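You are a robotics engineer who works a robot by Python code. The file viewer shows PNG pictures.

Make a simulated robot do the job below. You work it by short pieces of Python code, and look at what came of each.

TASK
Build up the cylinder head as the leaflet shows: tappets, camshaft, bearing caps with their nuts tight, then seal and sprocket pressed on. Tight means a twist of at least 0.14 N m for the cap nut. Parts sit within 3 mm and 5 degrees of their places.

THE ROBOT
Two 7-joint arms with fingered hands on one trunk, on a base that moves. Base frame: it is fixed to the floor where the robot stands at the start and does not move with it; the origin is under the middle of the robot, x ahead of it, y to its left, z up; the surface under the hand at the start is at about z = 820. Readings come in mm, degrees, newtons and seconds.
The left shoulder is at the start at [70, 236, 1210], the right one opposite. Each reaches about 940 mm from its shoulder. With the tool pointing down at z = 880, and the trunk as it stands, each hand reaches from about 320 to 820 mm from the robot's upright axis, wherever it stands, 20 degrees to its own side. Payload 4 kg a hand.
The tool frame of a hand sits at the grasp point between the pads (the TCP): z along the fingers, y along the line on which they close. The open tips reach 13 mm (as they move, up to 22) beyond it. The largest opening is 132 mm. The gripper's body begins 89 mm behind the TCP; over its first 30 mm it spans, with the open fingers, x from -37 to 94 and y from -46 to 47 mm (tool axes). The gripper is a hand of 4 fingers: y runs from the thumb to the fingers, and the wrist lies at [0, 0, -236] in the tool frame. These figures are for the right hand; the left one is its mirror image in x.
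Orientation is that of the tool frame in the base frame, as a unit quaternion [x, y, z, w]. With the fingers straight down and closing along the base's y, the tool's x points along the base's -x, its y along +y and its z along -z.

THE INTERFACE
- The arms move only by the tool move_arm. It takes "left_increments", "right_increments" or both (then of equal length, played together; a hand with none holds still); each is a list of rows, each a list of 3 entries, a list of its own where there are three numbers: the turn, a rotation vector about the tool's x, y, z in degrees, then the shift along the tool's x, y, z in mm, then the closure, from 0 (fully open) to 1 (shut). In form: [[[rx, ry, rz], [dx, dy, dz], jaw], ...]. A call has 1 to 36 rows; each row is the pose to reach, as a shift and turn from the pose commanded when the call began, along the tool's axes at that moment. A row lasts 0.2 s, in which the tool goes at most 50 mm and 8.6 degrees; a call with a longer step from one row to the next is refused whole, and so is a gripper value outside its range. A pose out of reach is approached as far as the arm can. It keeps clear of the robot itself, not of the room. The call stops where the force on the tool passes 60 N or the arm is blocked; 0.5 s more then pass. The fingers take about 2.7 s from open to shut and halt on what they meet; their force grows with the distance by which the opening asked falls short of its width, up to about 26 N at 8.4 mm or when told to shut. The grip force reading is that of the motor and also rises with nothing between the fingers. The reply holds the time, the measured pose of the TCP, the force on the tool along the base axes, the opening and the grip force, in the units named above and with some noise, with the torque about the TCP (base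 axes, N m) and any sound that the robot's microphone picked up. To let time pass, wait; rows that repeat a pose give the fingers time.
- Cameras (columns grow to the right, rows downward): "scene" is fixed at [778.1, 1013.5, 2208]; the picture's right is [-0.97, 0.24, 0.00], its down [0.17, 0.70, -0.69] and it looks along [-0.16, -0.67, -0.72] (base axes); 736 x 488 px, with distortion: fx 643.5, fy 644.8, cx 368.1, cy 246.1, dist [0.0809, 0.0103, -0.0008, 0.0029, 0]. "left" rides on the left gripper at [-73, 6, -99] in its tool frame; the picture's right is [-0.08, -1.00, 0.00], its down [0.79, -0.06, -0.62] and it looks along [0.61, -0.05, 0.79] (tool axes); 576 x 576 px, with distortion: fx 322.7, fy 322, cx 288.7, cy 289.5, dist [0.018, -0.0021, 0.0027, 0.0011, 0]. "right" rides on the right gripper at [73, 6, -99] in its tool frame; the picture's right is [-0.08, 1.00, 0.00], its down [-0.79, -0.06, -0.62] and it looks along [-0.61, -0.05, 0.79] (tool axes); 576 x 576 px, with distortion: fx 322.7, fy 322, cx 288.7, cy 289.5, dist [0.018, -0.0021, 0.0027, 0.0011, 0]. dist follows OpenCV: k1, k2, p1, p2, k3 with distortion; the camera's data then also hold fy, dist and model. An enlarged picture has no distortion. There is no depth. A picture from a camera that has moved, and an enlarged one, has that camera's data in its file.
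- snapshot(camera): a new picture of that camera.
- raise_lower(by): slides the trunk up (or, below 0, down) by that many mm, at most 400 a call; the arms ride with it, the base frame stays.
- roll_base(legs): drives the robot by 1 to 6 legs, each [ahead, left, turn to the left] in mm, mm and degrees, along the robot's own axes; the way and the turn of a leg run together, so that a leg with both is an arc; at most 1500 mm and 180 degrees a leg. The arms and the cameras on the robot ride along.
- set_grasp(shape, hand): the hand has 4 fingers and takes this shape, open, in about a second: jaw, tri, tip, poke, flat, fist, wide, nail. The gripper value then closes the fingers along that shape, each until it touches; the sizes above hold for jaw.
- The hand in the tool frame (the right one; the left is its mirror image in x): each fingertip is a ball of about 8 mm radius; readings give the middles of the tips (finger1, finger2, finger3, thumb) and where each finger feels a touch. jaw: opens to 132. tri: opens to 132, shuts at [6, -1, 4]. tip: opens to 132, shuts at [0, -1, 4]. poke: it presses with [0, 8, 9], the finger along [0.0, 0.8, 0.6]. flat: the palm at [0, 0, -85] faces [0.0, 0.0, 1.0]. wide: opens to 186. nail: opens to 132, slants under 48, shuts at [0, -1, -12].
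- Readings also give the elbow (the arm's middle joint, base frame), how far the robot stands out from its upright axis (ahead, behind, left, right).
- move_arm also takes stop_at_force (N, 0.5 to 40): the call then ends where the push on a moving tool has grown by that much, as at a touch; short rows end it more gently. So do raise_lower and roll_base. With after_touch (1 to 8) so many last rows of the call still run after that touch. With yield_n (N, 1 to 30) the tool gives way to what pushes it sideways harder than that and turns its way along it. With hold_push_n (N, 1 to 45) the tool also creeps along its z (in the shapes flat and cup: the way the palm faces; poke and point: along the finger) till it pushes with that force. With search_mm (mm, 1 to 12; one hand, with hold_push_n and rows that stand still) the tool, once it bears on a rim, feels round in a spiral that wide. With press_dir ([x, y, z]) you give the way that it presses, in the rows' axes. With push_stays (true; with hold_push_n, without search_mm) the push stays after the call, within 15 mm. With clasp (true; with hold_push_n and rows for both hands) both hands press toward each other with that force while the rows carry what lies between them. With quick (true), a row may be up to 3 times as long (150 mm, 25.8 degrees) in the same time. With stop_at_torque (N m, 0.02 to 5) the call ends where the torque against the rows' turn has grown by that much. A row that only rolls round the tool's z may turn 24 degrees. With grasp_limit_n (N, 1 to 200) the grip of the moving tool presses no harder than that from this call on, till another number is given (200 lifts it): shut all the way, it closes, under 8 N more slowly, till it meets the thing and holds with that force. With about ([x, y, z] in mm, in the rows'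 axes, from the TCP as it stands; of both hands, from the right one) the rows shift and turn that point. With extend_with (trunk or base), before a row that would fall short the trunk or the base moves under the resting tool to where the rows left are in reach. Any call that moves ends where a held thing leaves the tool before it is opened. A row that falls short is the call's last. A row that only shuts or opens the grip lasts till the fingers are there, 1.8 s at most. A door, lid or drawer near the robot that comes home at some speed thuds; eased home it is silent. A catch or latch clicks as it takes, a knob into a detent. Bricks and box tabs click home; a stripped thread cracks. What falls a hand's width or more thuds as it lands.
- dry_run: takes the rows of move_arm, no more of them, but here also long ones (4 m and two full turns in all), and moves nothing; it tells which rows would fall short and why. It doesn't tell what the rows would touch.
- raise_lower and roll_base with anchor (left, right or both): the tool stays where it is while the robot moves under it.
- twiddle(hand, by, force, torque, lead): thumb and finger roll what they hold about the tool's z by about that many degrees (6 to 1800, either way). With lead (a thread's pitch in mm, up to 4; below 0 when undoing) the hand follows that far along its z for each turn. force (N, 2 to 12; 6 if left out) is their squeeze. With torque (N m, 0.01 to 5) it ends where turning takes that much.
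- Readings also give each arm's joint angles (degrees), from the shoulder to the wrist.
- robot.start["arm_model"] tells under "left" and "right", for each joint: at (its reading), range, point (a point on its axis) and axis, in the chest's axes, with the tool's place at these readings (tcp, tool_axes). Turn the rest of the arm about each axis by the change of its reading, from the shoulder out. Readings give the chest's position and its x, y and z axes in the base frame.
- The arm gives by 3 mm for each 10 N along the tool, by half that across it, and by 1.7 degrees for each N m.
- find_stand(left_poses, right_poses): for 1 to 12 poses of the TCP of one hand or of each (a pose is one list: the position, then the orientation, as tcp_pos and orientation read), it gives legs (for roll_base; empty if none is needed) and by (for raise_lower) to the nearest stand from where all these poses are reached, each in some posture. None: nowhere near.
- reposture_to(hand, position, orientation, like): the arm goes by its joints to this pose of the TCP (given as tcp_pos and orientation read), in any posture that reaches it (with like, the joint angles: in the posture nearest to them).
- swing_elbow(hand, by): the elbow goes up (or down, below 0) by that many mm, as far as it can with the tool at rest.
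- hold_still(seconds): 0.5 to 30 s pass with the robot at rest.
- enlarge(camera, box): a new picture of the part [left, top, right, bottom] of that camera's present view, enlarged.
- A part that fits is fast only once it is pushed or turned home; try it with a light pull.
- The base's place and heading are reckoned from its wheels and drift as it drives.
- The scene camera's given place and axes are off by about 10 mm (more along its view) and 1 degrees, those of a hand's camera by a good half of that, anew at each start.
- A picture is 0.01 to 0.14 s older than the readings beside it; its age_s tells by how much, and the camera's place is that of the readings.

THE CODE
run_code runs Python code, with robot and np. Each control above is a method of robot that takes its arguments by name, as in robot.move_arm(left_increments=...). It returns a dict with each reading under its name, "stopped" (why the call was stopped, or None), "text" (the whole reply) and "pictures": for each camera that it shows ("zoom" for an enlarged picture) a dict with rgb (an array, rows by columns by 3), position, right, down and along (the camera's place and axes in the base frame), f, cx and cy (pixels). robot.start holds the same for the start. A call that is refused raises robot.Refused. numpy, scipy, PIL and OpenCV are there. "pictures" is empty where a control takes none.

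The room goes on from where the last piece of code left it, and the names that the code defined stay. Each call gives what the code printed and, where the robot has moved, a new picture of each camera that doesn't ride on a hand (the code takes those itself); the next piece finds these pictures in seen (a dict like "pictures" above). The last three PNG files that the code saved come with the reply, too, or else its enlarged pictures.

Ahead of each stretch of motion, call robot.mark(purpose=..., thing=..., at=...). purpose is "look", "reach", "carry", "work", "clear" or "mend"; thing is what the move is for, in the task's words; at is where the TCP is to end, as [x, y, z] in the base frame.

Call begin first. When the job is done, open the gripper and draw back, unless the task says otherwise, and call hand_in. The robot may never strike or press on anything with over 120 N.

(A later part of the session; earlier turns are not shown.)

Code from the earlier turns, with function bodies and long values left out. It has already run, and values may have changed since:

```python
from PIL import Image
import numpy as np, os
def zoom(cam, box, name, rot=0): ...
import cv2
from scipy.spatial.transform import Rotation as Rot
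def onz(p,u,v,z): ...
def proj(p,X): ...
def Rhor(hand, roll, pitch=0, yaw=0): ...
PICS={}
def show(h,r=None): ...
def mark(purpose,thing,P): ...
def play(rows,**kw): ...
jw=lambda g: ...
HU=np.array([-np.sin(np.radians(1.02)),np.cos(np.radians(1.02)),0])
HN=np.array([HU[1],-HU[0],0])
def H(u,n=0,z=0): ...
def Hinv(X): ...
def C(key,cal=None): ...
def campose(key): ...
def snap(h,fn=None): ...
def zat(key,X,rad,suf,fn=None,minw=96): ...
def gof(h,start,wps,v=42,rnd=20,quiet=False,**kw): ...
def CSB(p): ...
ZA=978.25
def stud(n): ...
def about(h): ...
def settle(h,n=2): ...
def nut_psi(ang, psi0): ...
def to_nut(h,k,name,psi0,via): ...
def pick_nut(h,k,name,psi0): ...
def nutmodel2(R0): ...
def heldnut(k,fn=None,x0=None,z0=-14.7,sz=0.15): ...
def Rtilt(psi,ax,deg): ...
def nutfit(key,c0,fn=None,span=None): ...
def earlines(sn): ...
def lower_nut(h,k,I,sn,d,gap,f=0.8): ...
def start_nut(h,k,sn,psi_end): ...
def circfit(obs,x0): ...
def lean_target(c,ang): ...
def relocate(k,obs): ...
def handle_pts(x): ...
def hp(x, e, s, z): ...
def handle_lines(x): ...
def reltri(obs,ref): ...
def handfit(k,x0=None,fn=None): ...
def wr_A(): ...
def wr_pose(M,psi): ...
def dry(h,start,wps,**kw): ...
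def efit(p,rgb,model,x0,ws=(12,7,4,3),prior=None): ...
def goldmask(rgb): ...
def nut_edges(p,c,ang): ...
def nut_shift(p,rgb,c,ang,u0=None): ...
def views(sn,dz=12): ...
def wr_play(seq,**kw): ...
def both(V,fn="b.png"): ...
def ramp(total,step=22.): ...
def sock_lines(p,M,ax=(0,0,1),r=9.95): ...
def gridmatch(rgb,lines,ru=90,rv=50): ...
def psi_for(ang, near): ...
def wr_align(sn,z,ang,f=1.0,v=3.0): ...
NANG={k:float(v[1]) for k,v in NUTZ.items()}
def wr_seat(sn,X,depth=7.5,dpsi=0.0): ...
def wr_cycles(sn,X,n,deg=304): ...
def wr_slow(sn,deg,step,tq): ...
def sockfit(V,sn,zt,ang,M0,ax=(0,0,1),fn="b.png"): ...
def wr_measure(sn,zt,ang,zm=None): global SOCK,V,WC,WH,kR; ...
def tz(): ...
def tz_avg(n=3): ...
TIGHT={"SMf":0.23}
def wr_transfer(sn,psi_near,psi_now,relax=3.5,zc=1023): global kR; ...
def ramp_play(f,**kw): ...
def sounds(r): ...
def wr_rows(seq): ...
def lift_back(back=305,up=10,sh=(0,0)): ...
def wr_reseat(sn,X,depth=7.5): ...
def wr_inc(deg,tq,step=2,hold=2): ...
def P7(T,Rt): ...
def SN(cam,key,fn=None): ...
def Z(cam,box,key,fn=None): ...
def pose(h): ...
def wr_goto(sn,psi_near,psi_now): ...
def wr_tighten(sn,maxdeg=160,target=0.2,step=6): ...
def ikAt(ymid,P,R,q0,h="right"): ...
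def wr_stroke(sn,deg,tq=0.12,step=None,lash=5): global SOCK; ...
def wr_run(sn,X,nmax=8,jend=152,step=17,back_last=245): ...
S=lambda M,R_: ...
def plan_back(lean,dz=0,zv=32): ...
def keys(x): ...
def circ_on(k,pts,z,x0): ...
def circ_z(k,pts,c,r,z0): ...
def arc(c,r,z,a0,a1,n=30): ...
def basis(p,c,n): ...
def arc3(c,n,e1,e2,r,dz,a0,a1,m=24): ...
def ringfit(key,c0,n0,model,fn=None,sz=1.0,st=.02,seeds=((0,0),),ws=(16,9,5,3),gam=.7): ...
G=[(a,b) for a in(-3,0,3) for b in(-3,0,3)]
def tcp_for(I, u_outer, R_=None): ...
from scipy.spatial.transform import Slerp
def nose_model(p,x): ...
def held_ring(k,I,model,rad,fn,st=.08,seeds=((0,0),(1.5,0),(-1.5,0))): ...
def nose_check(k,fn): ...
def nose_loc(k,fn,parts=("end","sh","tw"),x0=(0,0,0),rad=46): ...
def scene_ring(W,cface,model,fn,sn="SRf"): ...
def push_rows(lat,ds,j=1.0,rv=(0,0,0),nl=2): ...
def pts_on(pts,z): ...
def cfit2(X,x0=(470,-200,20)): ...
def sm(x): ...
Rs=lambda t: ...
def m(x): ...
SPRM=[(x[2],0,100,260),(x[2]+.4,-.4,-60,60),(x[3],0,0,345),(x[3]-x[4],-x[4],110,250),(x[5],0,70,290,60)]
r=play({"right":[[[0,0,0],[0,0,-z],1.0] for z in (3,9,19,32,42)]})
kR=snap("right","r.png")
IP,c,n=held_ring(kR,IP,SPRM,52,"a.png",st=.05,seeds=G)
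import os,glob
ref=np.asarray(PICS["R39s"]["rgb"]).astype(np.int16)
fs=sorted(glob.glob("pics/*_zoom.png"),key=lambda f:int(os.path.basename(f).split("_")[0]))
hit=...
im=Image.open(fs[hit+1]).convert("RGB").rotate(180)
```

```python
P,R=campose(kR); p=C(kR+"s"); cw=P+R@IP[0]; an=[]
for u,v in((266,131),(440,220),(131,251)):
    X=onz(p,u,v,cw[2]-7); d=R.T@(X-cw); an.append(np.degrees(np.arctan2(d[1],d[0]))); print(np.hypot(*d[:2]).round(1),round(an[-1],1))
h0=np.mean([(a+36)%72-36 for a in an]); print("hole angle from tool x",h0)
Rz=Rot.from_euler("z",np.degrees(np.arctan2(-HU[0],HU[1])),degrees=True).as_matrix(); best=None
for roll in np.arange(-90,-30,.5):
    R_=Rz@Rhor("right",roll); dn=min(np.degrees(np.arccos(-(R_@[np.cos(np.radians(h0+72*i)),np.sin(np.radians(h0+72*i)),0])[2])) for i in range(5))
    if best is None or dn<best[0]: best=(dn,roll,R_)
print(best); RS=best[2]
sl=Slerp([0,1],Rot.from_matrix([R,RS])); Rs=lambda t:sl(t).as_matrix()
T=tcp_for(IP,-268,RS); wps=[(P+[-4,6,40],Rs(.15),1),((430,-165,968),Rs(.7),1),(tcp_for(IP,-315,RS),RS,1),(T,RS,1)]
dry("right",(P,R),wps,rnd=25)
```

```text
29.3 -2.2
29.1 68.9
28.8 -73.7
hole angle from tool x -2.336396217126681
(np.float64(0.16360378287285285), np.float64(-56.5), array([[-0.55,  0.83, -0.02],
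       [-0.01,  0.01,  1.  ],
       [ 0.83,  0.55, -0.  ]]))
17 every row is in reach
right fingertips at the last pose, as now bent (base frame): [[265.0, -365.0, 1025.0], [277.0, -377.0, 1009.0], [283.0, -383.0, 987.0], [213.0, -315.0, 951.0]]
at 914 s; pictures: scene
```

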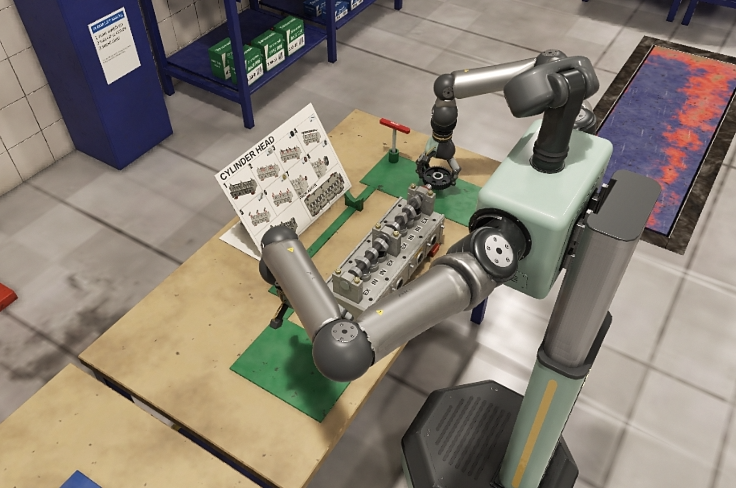

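```python
r=gof("right",(P,R),wps,v=36,rnd=25)
kR=snap("right","r.png"); IP,c,n=held_ring(kR,IP,SPRM,52,None,st=.05); CP=c.copy(); print(IP)
kL=snap("left"); kk=zat(kL,H(-248,0,ZA+8),58,"w","b.png")
u,v=proj(CSB(seen["scene"]),H(-240,0,ZA))[0]; W=zoom("scene",[int(u-31),int(v-23),int(u+29),int(v+17)],"c.png")
```

```text
right t 918.2 P [419.68 -69.21 981.4 ] psi -88.7 z [-0.023, 1.0, 0.003] F [-0.21 -0.36 -4.2 ] T [-0.06 -0.    0.02] gap 81.2 grip 26.3 stopped: None
   tips [[22.8, 46.1, 4.0], [0.0, 50.9, 5.4], [-23.1, 46.7, 4.8], [0.4, -54.1, 4.0]] q [42.3, 75.5, -81.4, 89.8, -9.9, 76.1, 97.8]
   > right_touch: [[20.1, 41.2, 5.3], [0.9, 46.5, 4.7], [-21.9, 41.3, 4.6], [-0.5, -47.4, 1.2]]
   > right joints allow a turn about the tool's z of: [120.0, -330.0]
outer face (head) [-268.24   -0.22  979.84] tilt n,z (deg) [-0.31  0.  ] q 0.96 tool [-0.07 -1.05 -3.2 ]
(array([-0.07, -1.05, -3.2 ]), array([ 0.,  0., -1.]))
at 918 s; pictures: scene, r.png, b.png, c.png
```

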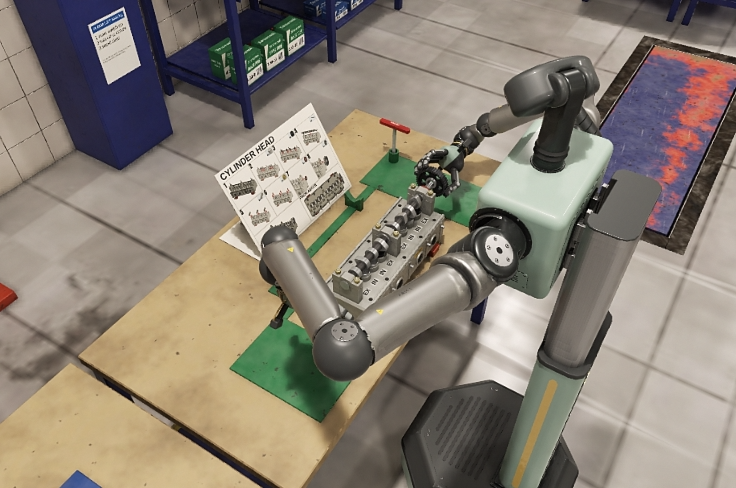

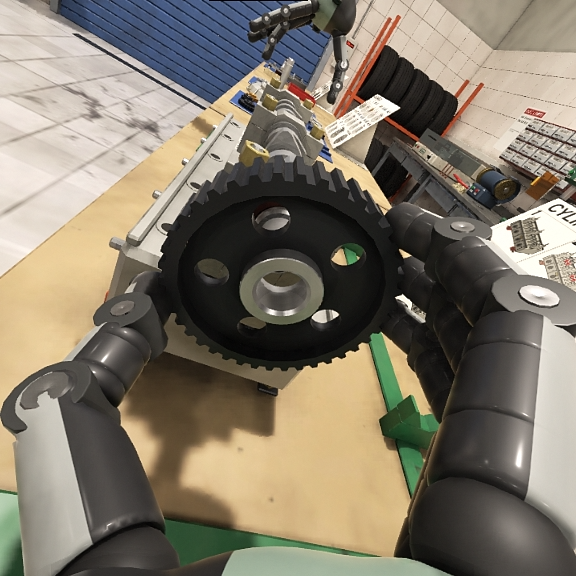

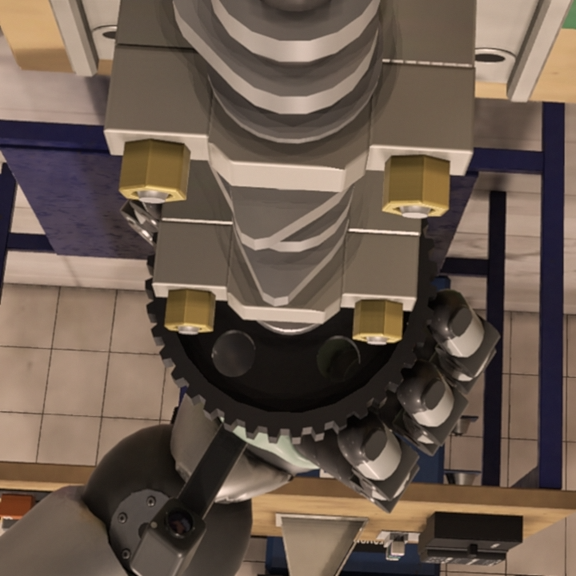

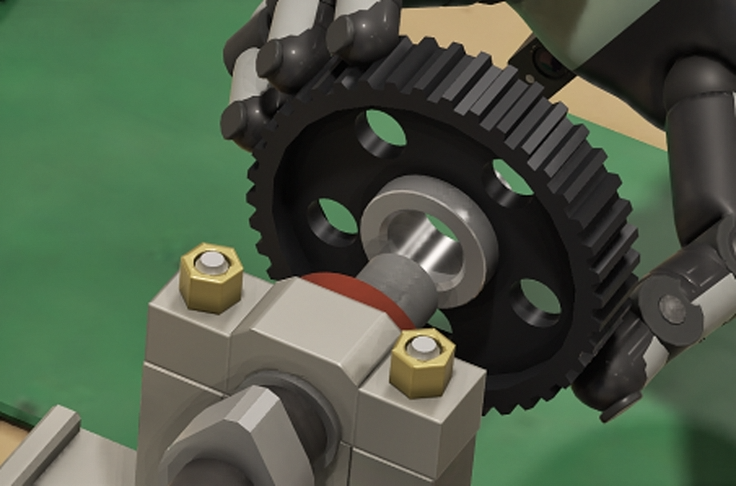

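```python
def spr_fit(kk,W,c_in,fn):
    views_=[(C(kk),PICS[kk]["rgb"]),(CSB(W),W["rgb"])]; A=[];b=[];w=[]; ims=[]; n=HU.copy(); ez=np.array([0,0,1.]); 
    for i,(p,rgb) in enumerate(views_):
        sh=[];LL=[]
        for s_ in("SRf","SRn"):
            x,q,L=nut_shift(p,rgb,np.r_[stud(s_)[:2],1005.9],NANG[s_]+8); sh.append(x[:2]); LL+=L; print(i,s_,x,"q %.2f"%q)
        sh=np.mean(sh,0); e1,e2=basis(p,c_in,n); Ls=[]
        if i==1: Ls=[arc3(c_in,n,e1,e2,*a) for a in((16.55,0,-110,110),(11.62,0,-100,100),(16.95,-.4,-70,70))]
        if i==0: Ls=[arc3(c_in,n,e1,e2,40.45,0,-45,45),arc3(c_in,n,e1,e2,16.55,0,-30,30,10)]
        for th in((36,-36) if i==0 else (36,-36,108,-108)):
            hc=c_in+29.1*(np.cos(np.radians(th))*ez+np.sin(np.radians(th))*HN)-6.7*n; Ls.append(arc3(hc,n,e1,e2,7.1,0,0,345))
        L0=[proj(p,l)+sh for l in Ls]; im=(255*(np.asarray(rgb).astype(np.float32)/255)**.6)
        x,q=max([efit(p,im,lambda x:[l+x for l in L0],s_,ws=(8,5,3)) for s_ in([0,0],[6,0],[-6,0],[0,6],[0,-6],[6,6],[-6,-6],[6,-6],[-6,6])],key=lambda t:t[1])
        J=np.array([proj(p,c_in+e)[0]-proj(p,c_in)[0] for e in(HU,HN,ez)]).T; A.append(J); b.append(x); print("   shift",x,"q %.2f"%q,"dn,dz at fixed u",np.linalg.solve(J[:,1:],x))
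        im=im.astype(np.uint8).copy()
        for l in [l+x for l in L0]+LL:
            for uu,vv in l: cv2.circle(im,(int(round(uu)),int(round(vv))),1,(0,255,255),-1)
        ims.append(cv2.resize(im,(int(im.shape[1]*520/im.shape[0]),520)))
    A=np.vstack(A); b=np.concatenate(b); wt=1/np.linalg.norm(A,axis=1)/.2; x=np.linalg.lstsq(np.vstack([A*wt[:,None],[1/1.5,0,0]]),np.r_[b*wt,0],rcond=None)[0]
    Image.fromarray(np.hstack(ims)).save(fn); X=Hinv(c_in)+x; print("inner face centre (head)",X); return X
XI=spr_fit(kk,W,CP+20*HU,"b.png")
```

```text
0 SRf [-4.08 -0.44  0.27] q 0.94
0 SRn [-2.4  -0.02  3.2 ] q 0.91
   shift [4.03 1.95] q 0.94 dn,dz at fixed u [1.37 0.53]
1 SRf [ 22.2  -13.1    0.02] q 0.94
1 SRn [ 18.9  -11.55   0.28] q 0.93
   shift [-0.11 -3.17] q 0.68 dn,dz at fixed u [0.1  0.95]
inner face centre (head) [-249.33    0.75  979.98]
at 918 s; pictures: b.png
```

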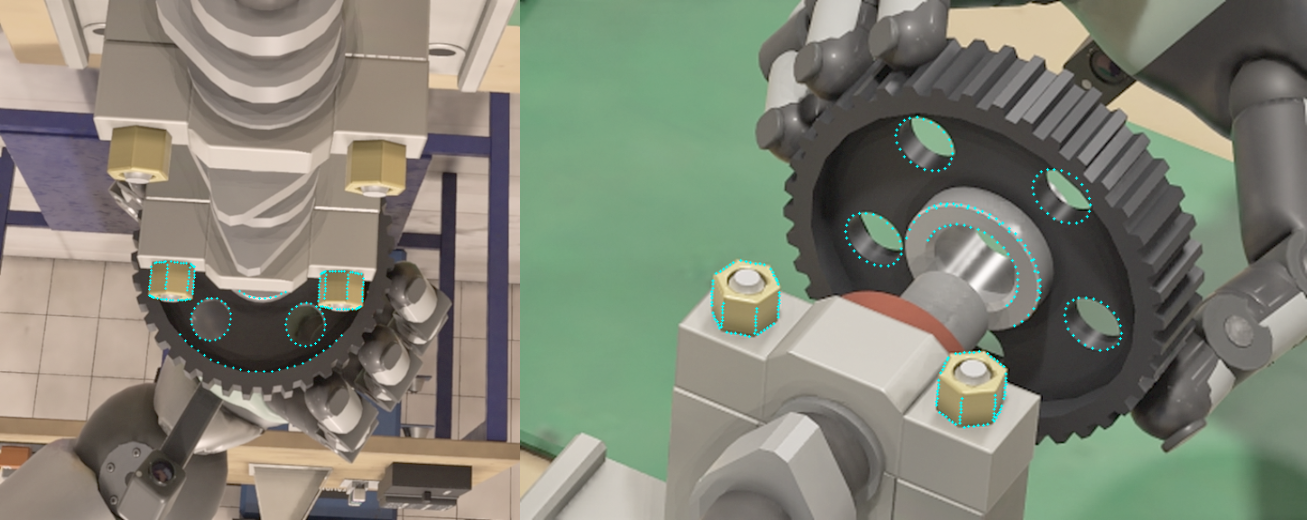

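```python
mark("work","sprocket",tcp_for(IP,-236,RS))
lat=-0.85*HN+np.array([0,0,-1.7])
r=play({"right":push_rows(lat,[3,6,8.5,10.5,12.5,15,18,21,24,27,29.5,31.5,33.5],rv=(RS.T@np.array([0,0,-0.3])))},stop_at_force=6); show("right",r); sounds(r)
kR=snap("right","r.png"); IP,c,n=held_ring(kR,IP,SPRM[:3]+SPRM[4:],52,"a.png",st=.05)
u,v=proj(CSB(seen["scene"]),H(-230,0,ZA))[0]; W=zoom("scene",[int(u-31),int(v-23),int(u+29),int(v+17)],"c.png")
```

```text
right t 921.2 P [418.   -36.63 978.3 ] psi -89.0 z [-0.018, 1.0, 0.002] F [ 0.52 -1.48 -4.8 ] T [-0.08 -0.07  0.06] gap 81.0 grip 26.4 stopped: None
   tips [[22.8, 46.1, 4.0], [0.0, 50.9, 5.4], [-23.1, 46.7, 4.8], [0.4, -54.1, 4.0]] q [40.1, 74.4, -79.5, 93.7, -8.6, 70.9, 98.7]
   > right_touch: [[21.1, 41.5, 4.7], [1.6, 48.0, 4.4], [-21.6, 41.9, 4.8], [0.1, -47.9, 1.9]]
   > right joints allow a turn about the tool's z of: [110.0, -310.0]
outer face (head) [-235.86   -0.63  975.36] tilt n,z (deg) [-0.2   0.02] q 0.99 tool [-0.26 -1.26 -3.31]
at 921 s; pictures: scene, r.png, a.png, c.png
```

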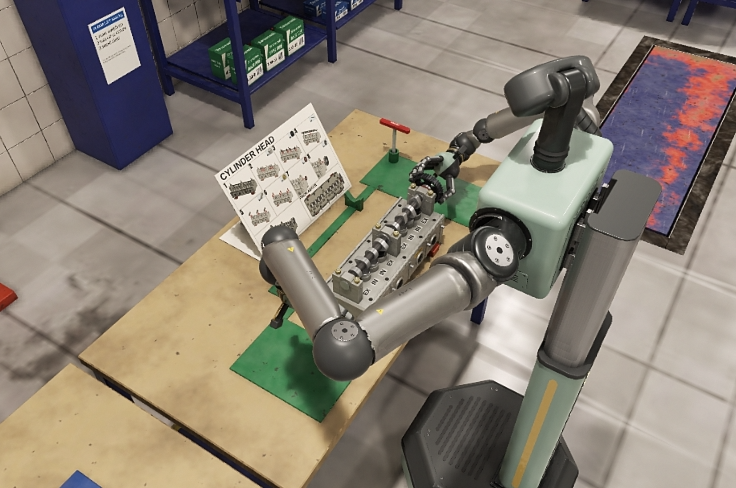

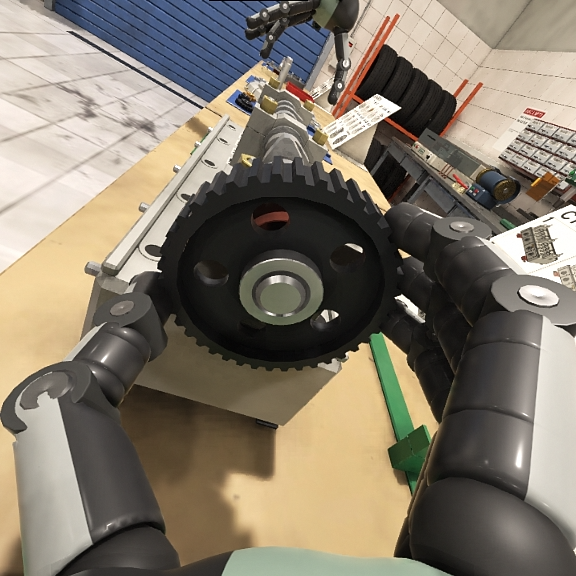

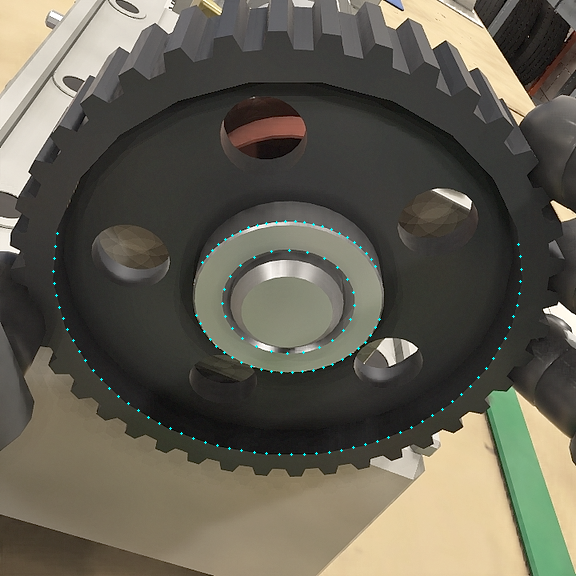

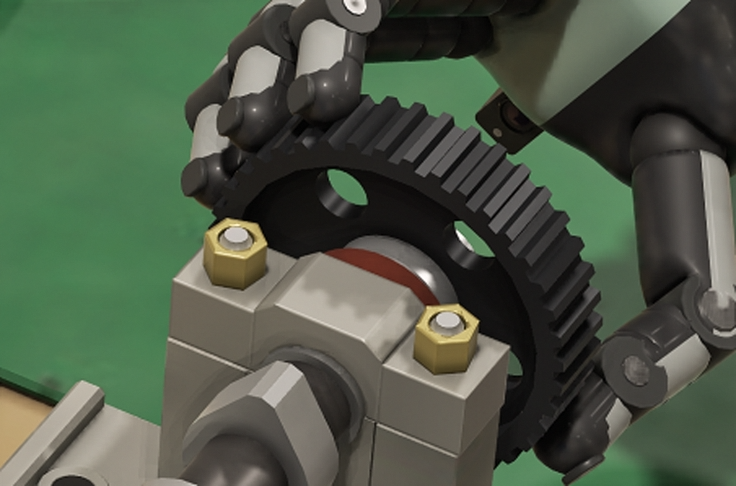

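```python
r=play({"right":[[[0,0,0],[0,0,0],1.0]]*8},hold_push_n=18); show("right",r); sounds(r)
def protrusion(k,fn):
    global IP
    IP,c,n=held_ring(k,IP,SPRM[:2]+SPRM[4:],52,None,st=.05); kk=zat(k,c,20,"h",minw=64); p=C(kk); e1,e2=basis(p,c,n)
    m=lambda x:[proj(p,arc3(c+x[1]*e1+x[2]*e2,n,e1,e2,7.98,x[0],0,345,40))]+[proj(p,arc3(c+x[1]*e1+x[2]*e2,n,e1,e2,*a)) for a in SPRM[:2]]
    x,q=max([efit(p,PICS[kk]["rgb"],m,[d,0,0],ws=(8,5,3)) for d in np.arange(-1,6,1.)],key=lambda t:t[1]); print("nose end beyond hub face %.2f q %.2f"%(x[0],q))
    im=np.asarray(PICS[kk]["rgb"]).astype(np.uint8).copy()
    for l in m(x):
        for uu,vv in l: cv2.circle(im,(int(round(uu)),int(round(vv))),1,(0,255,255),-1)
    Image.fromarray(im).save(fn); return x[0]
kR=snap("right","r.png"); protrusion(kR,"a.png")
```

```text
right t 923.1 P [418.59 -33.58 978.7 ] psi -89.2 z [-0.014, 1.0, 0.002] F [ -2.29 -17.15  -0.6 ] T [-0.05  0.06  0.12] gap 80.6 grip 25.7 stopped: None
   tips [[22.8, 46.1, 4.0], [0.0, 50.9, 5.4], [-23.1, 46.7, 4.8], [0.4, -54.1, 4.0]] q [40.1, 74.3, -79.3, 94.4, -8.9, 70.0, 98.7]
   > right_touch: [[22.1, 41.4, 4.8], [2.2, 46.9, 5.1], [-22.6, 42.2, 5.0], [-1.1, -47.1, 1.0]]
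   > right joints allow a turn about the tool's z of: [110.0, -310.0]
   > heard: snap
   >> heard: snap
outer face (head) [-235.05   -0.94  976.59] tilt n,z (deg) [-0.33  0.07] q 1.00 tool [-0.26 -1.47 -4.13]
nose end beyond hub face 3.66 q 0.92
at 923 s; pictures: scene, r.png, a.png
```

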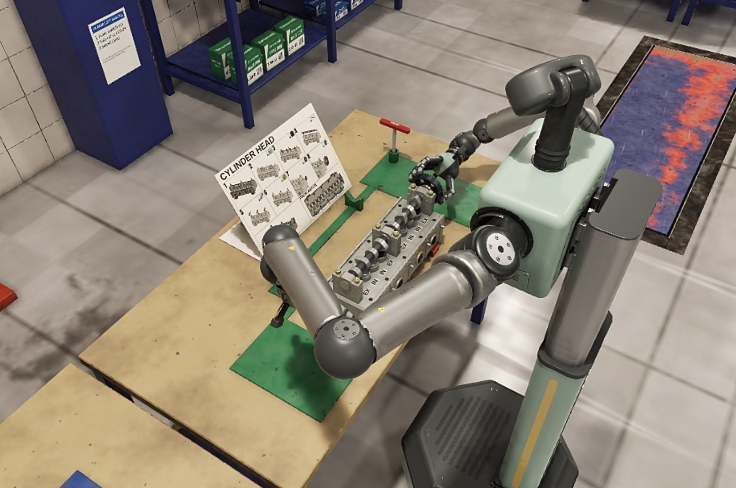

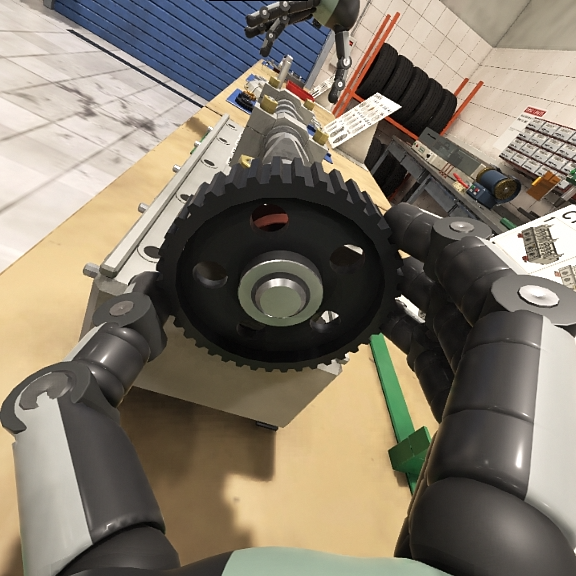

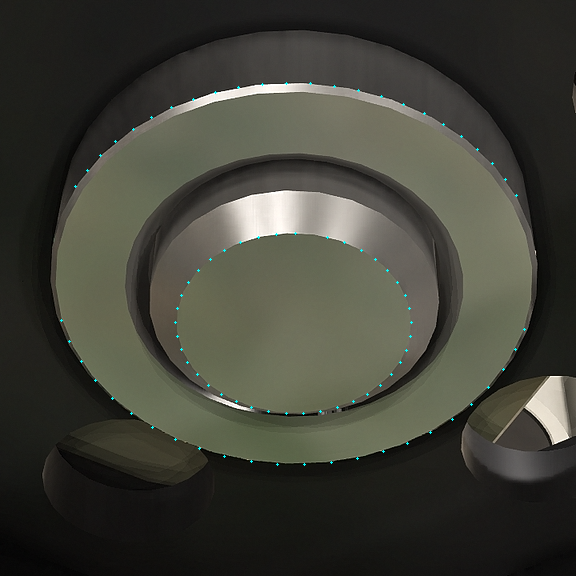

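```python
r=play({"right":[[[0,0,0],[0,0,-z],1.0] for z in (3,6,9,11.5,13.5,15,16,16,16)]},stop_at_force=23); show("right",r); sounds(r)
kR=snap("right"); protrusion(kR,"a.png")
```

```text
right t 925.1 P [418.28 -36.63 978.5 ] psi -89.0 z [-0.02, 1.0, 0.003] F [ 0.38  7.57 -7.1 ] T [-0.03 -0.    0.03] gap 80.6 grip 25.7 stopped: None
   tips [[22.8, 46.1, 4.0], [0.0, 50.9, 5.4], [-23.1, 46.7, 4.8], [0.4, -54.1, 4.0]] q [39.8, 74.4, -79.1, 93.5, -8.9, 71.2, 98.4]
   > right_touch: [[21.0, 40.2, 5.0], [0.5, 46.3, 4.8], [-21.4, 42.6, 5.2], [-1.0, -49.0, 2.0]]
   > right joints allow a turn about the tool's z of: [110.0, -310.0]
outer face (head) [-234.89   -0.3   976.84] tilt n,z (deg) [-0.26  0.15] q 1.00 tool [-0.49 -1.58 -3.14]
nose end beyond hub face 3.65 q 0.94
at 925 s; pictures: scene, a.png
```

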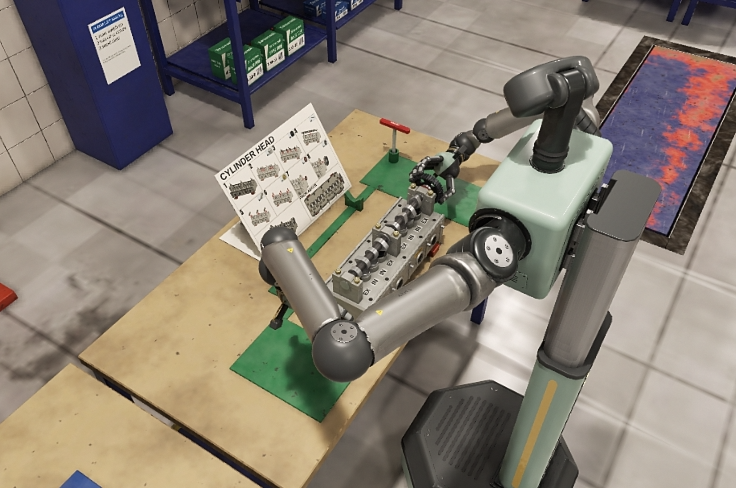

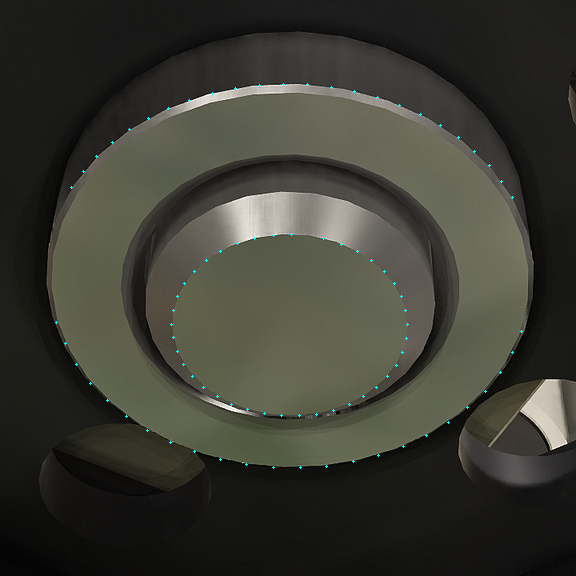

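```python
P,R=pose("right"); Pe=P+[-10,-125,75]; mark("clear","sprocket",Pe); s0=(R.T@np.array([0,4.0,-0.8])).tolist()
r=play({"right":[[[0,0,0],s0,1.0],[[0,0,0],s0,jw(112)]]}); show("right",r); sounds(r)
P,R=pose("right"); Re=Rot.from_euler("x",-14,degrees=True).as_matrix()@R
r=gof("right",(P,R),[(P+[0,-45,0],R,jw(120)),(Pe,Re,0.0)],v=30,rnd=20); sounds(r)
kR=snap("right","r.png"); kL=snap("left","l.png"); W=zoom("scene",[305,170,465,330],"c.png")
```

```text
right t 926.9 P [418.13 -35.92 976.9 ] psi -89.2 z [-0.018, 1.0, 0.005] F [ 0.09 -1.48  0.7 ] T [ 0.04 -0.03  0.  ] gap 112.3 grip 0.0 stopped: None
   tips [[23.1, 64.4, 5.6], [0.1, 64.6, 5.2], [-23.2, 64.3, 4.8], [-0.3, -66.2, 3.2]] q [39.6, 74.3, -79.0, 93.6, -8.8, 71.0, 98.5]
   > right joints allow a turn about the tool's z of: [110.0, -310.0]
right t 929.3 P [ 407.41 -161.96 1053.4 ] psi -80.3 z [-0.017, 0.971, -0.237] F [-0.2  -0.92 -0.1 ] T [-0.01  0.02 -0.01] gap 131.2 grip 0.1 stopped: None
   tips [[22.7, 74.5, 5.3], [-0.8, 74.5, 4.5], [-23.1, 74.1, 4.9], [-0.4, -74.5, 3.7]] q [71.7, 85.8, -90.6, 89.1, -59.8, 74.9, 68.5]
   > right joints allow a turn about the tool's z of: [110.0, -240.0]
at 929 s; pictures: scene, r.png, l.png, c.png
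```

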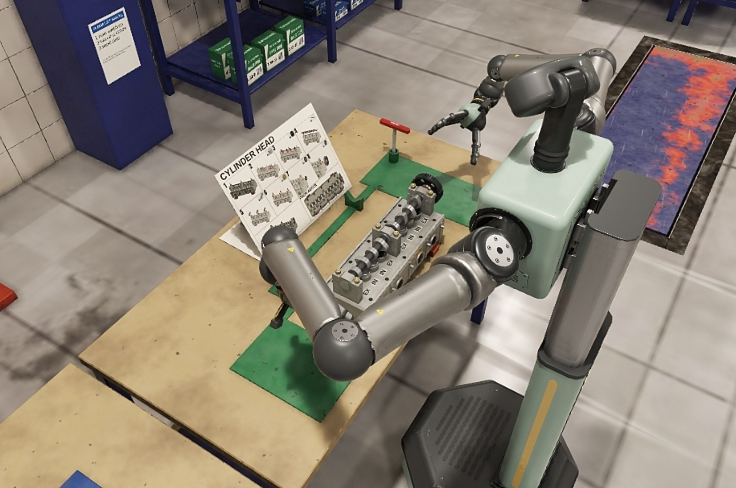

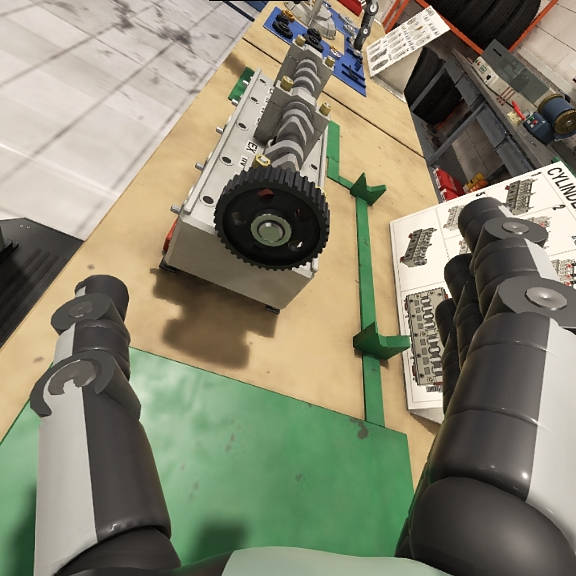

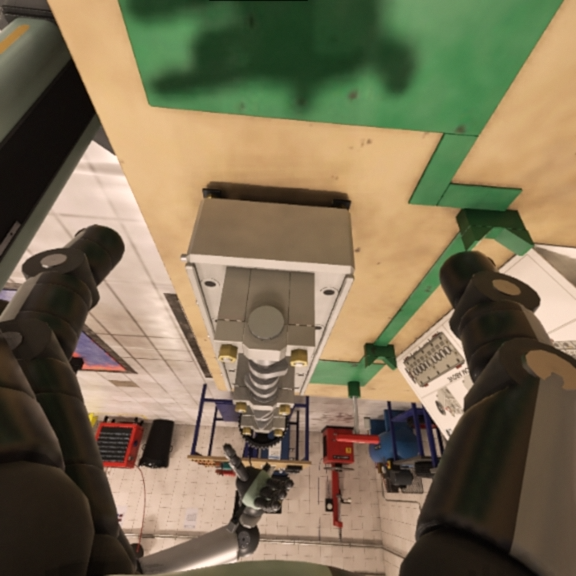

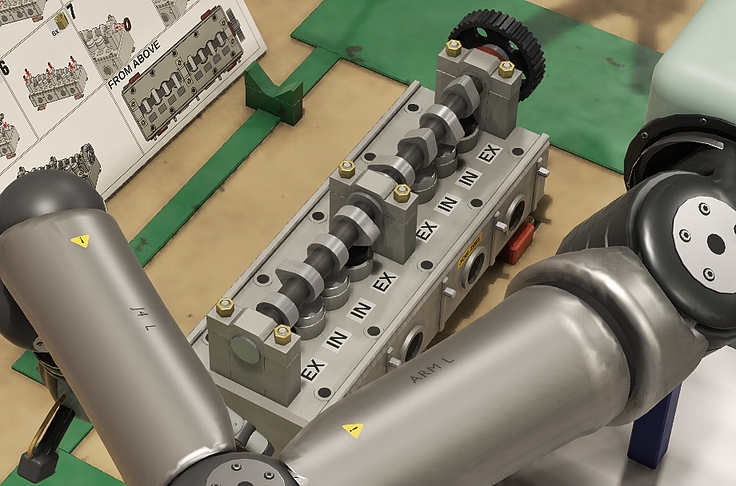

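```python
kk=zat(kR,H(-236,0,ZA),22,"h",minw=48); p=C(kk)
c,n,q=ringfit(zat(kR,H(-236,0,ZA),56,"p"),H(-236,0,ZA),-HU,SPRM[:2]+SPRM[4:],None,sz=1,st=.05,seeds=G); print(Hinv(c),np.degrees([n@HN,n[2]]),q)
e1,e2=basis(p,c,n); m=lambda x:[proj(p,arc3(c+x[1]*e1+x[2]*e2,n,e1,e2,7.98,x[0],0,345,40))]+[proj(p,arc3(c+x[1]*e1+x[2]*e2,n,e1,e2,*a)) for a in SPRM[:2]]
print("nose proud",max([efit(p,PICS[kk]["rgb"],m,[d,0,0],ws=(8,5,3)) for d in np.arange(0,6,1.)],key=lambda t:t[1]))
ims=[]
for box in ([322,255,376,305],[362,212,416,262],[400,170,454,220]):
    z=robot.enlarge(camera="scene",box=box)["pictures"]["zoom"]; ims.append(cv2.resize(np.asarray(z["rgb"]).astype(np.uint8),(520,482)))
Image.fromarray(np.hstack(ims)).save("a.png"); Z("left",[200,300,330,460],kL+"f","b.png"); print(TIGHT)
```

```text
[-236.7    -1.29  978.11] [ 0.25 -0.1 ] 1.0
nose proud (array([ 3.64, -0.05, -0.07]), np.float64(0.9318181818181818))
{'SMf': 0.23, 'SMn': np.float64(0.22), 'SLn': 0.21, 'SLf': 0.23, 'SRn': 0.215, 'SRf': 0.225}
at 929 s; pictures: a.png, b.png
```

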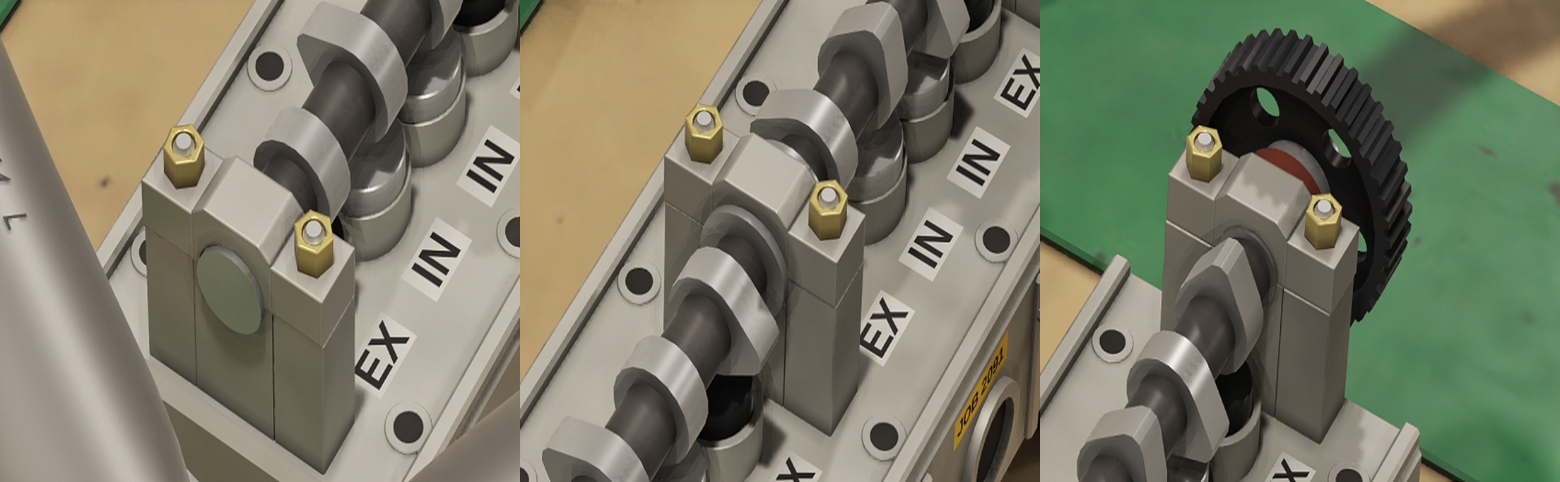

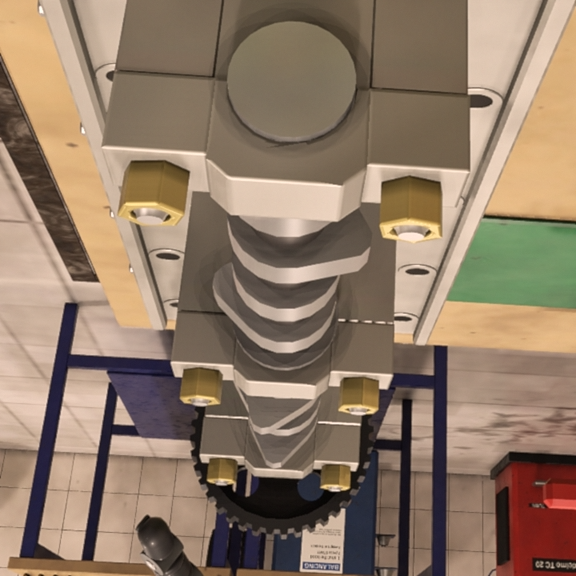

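Request:
hand_in()

```text
Handed in.
```

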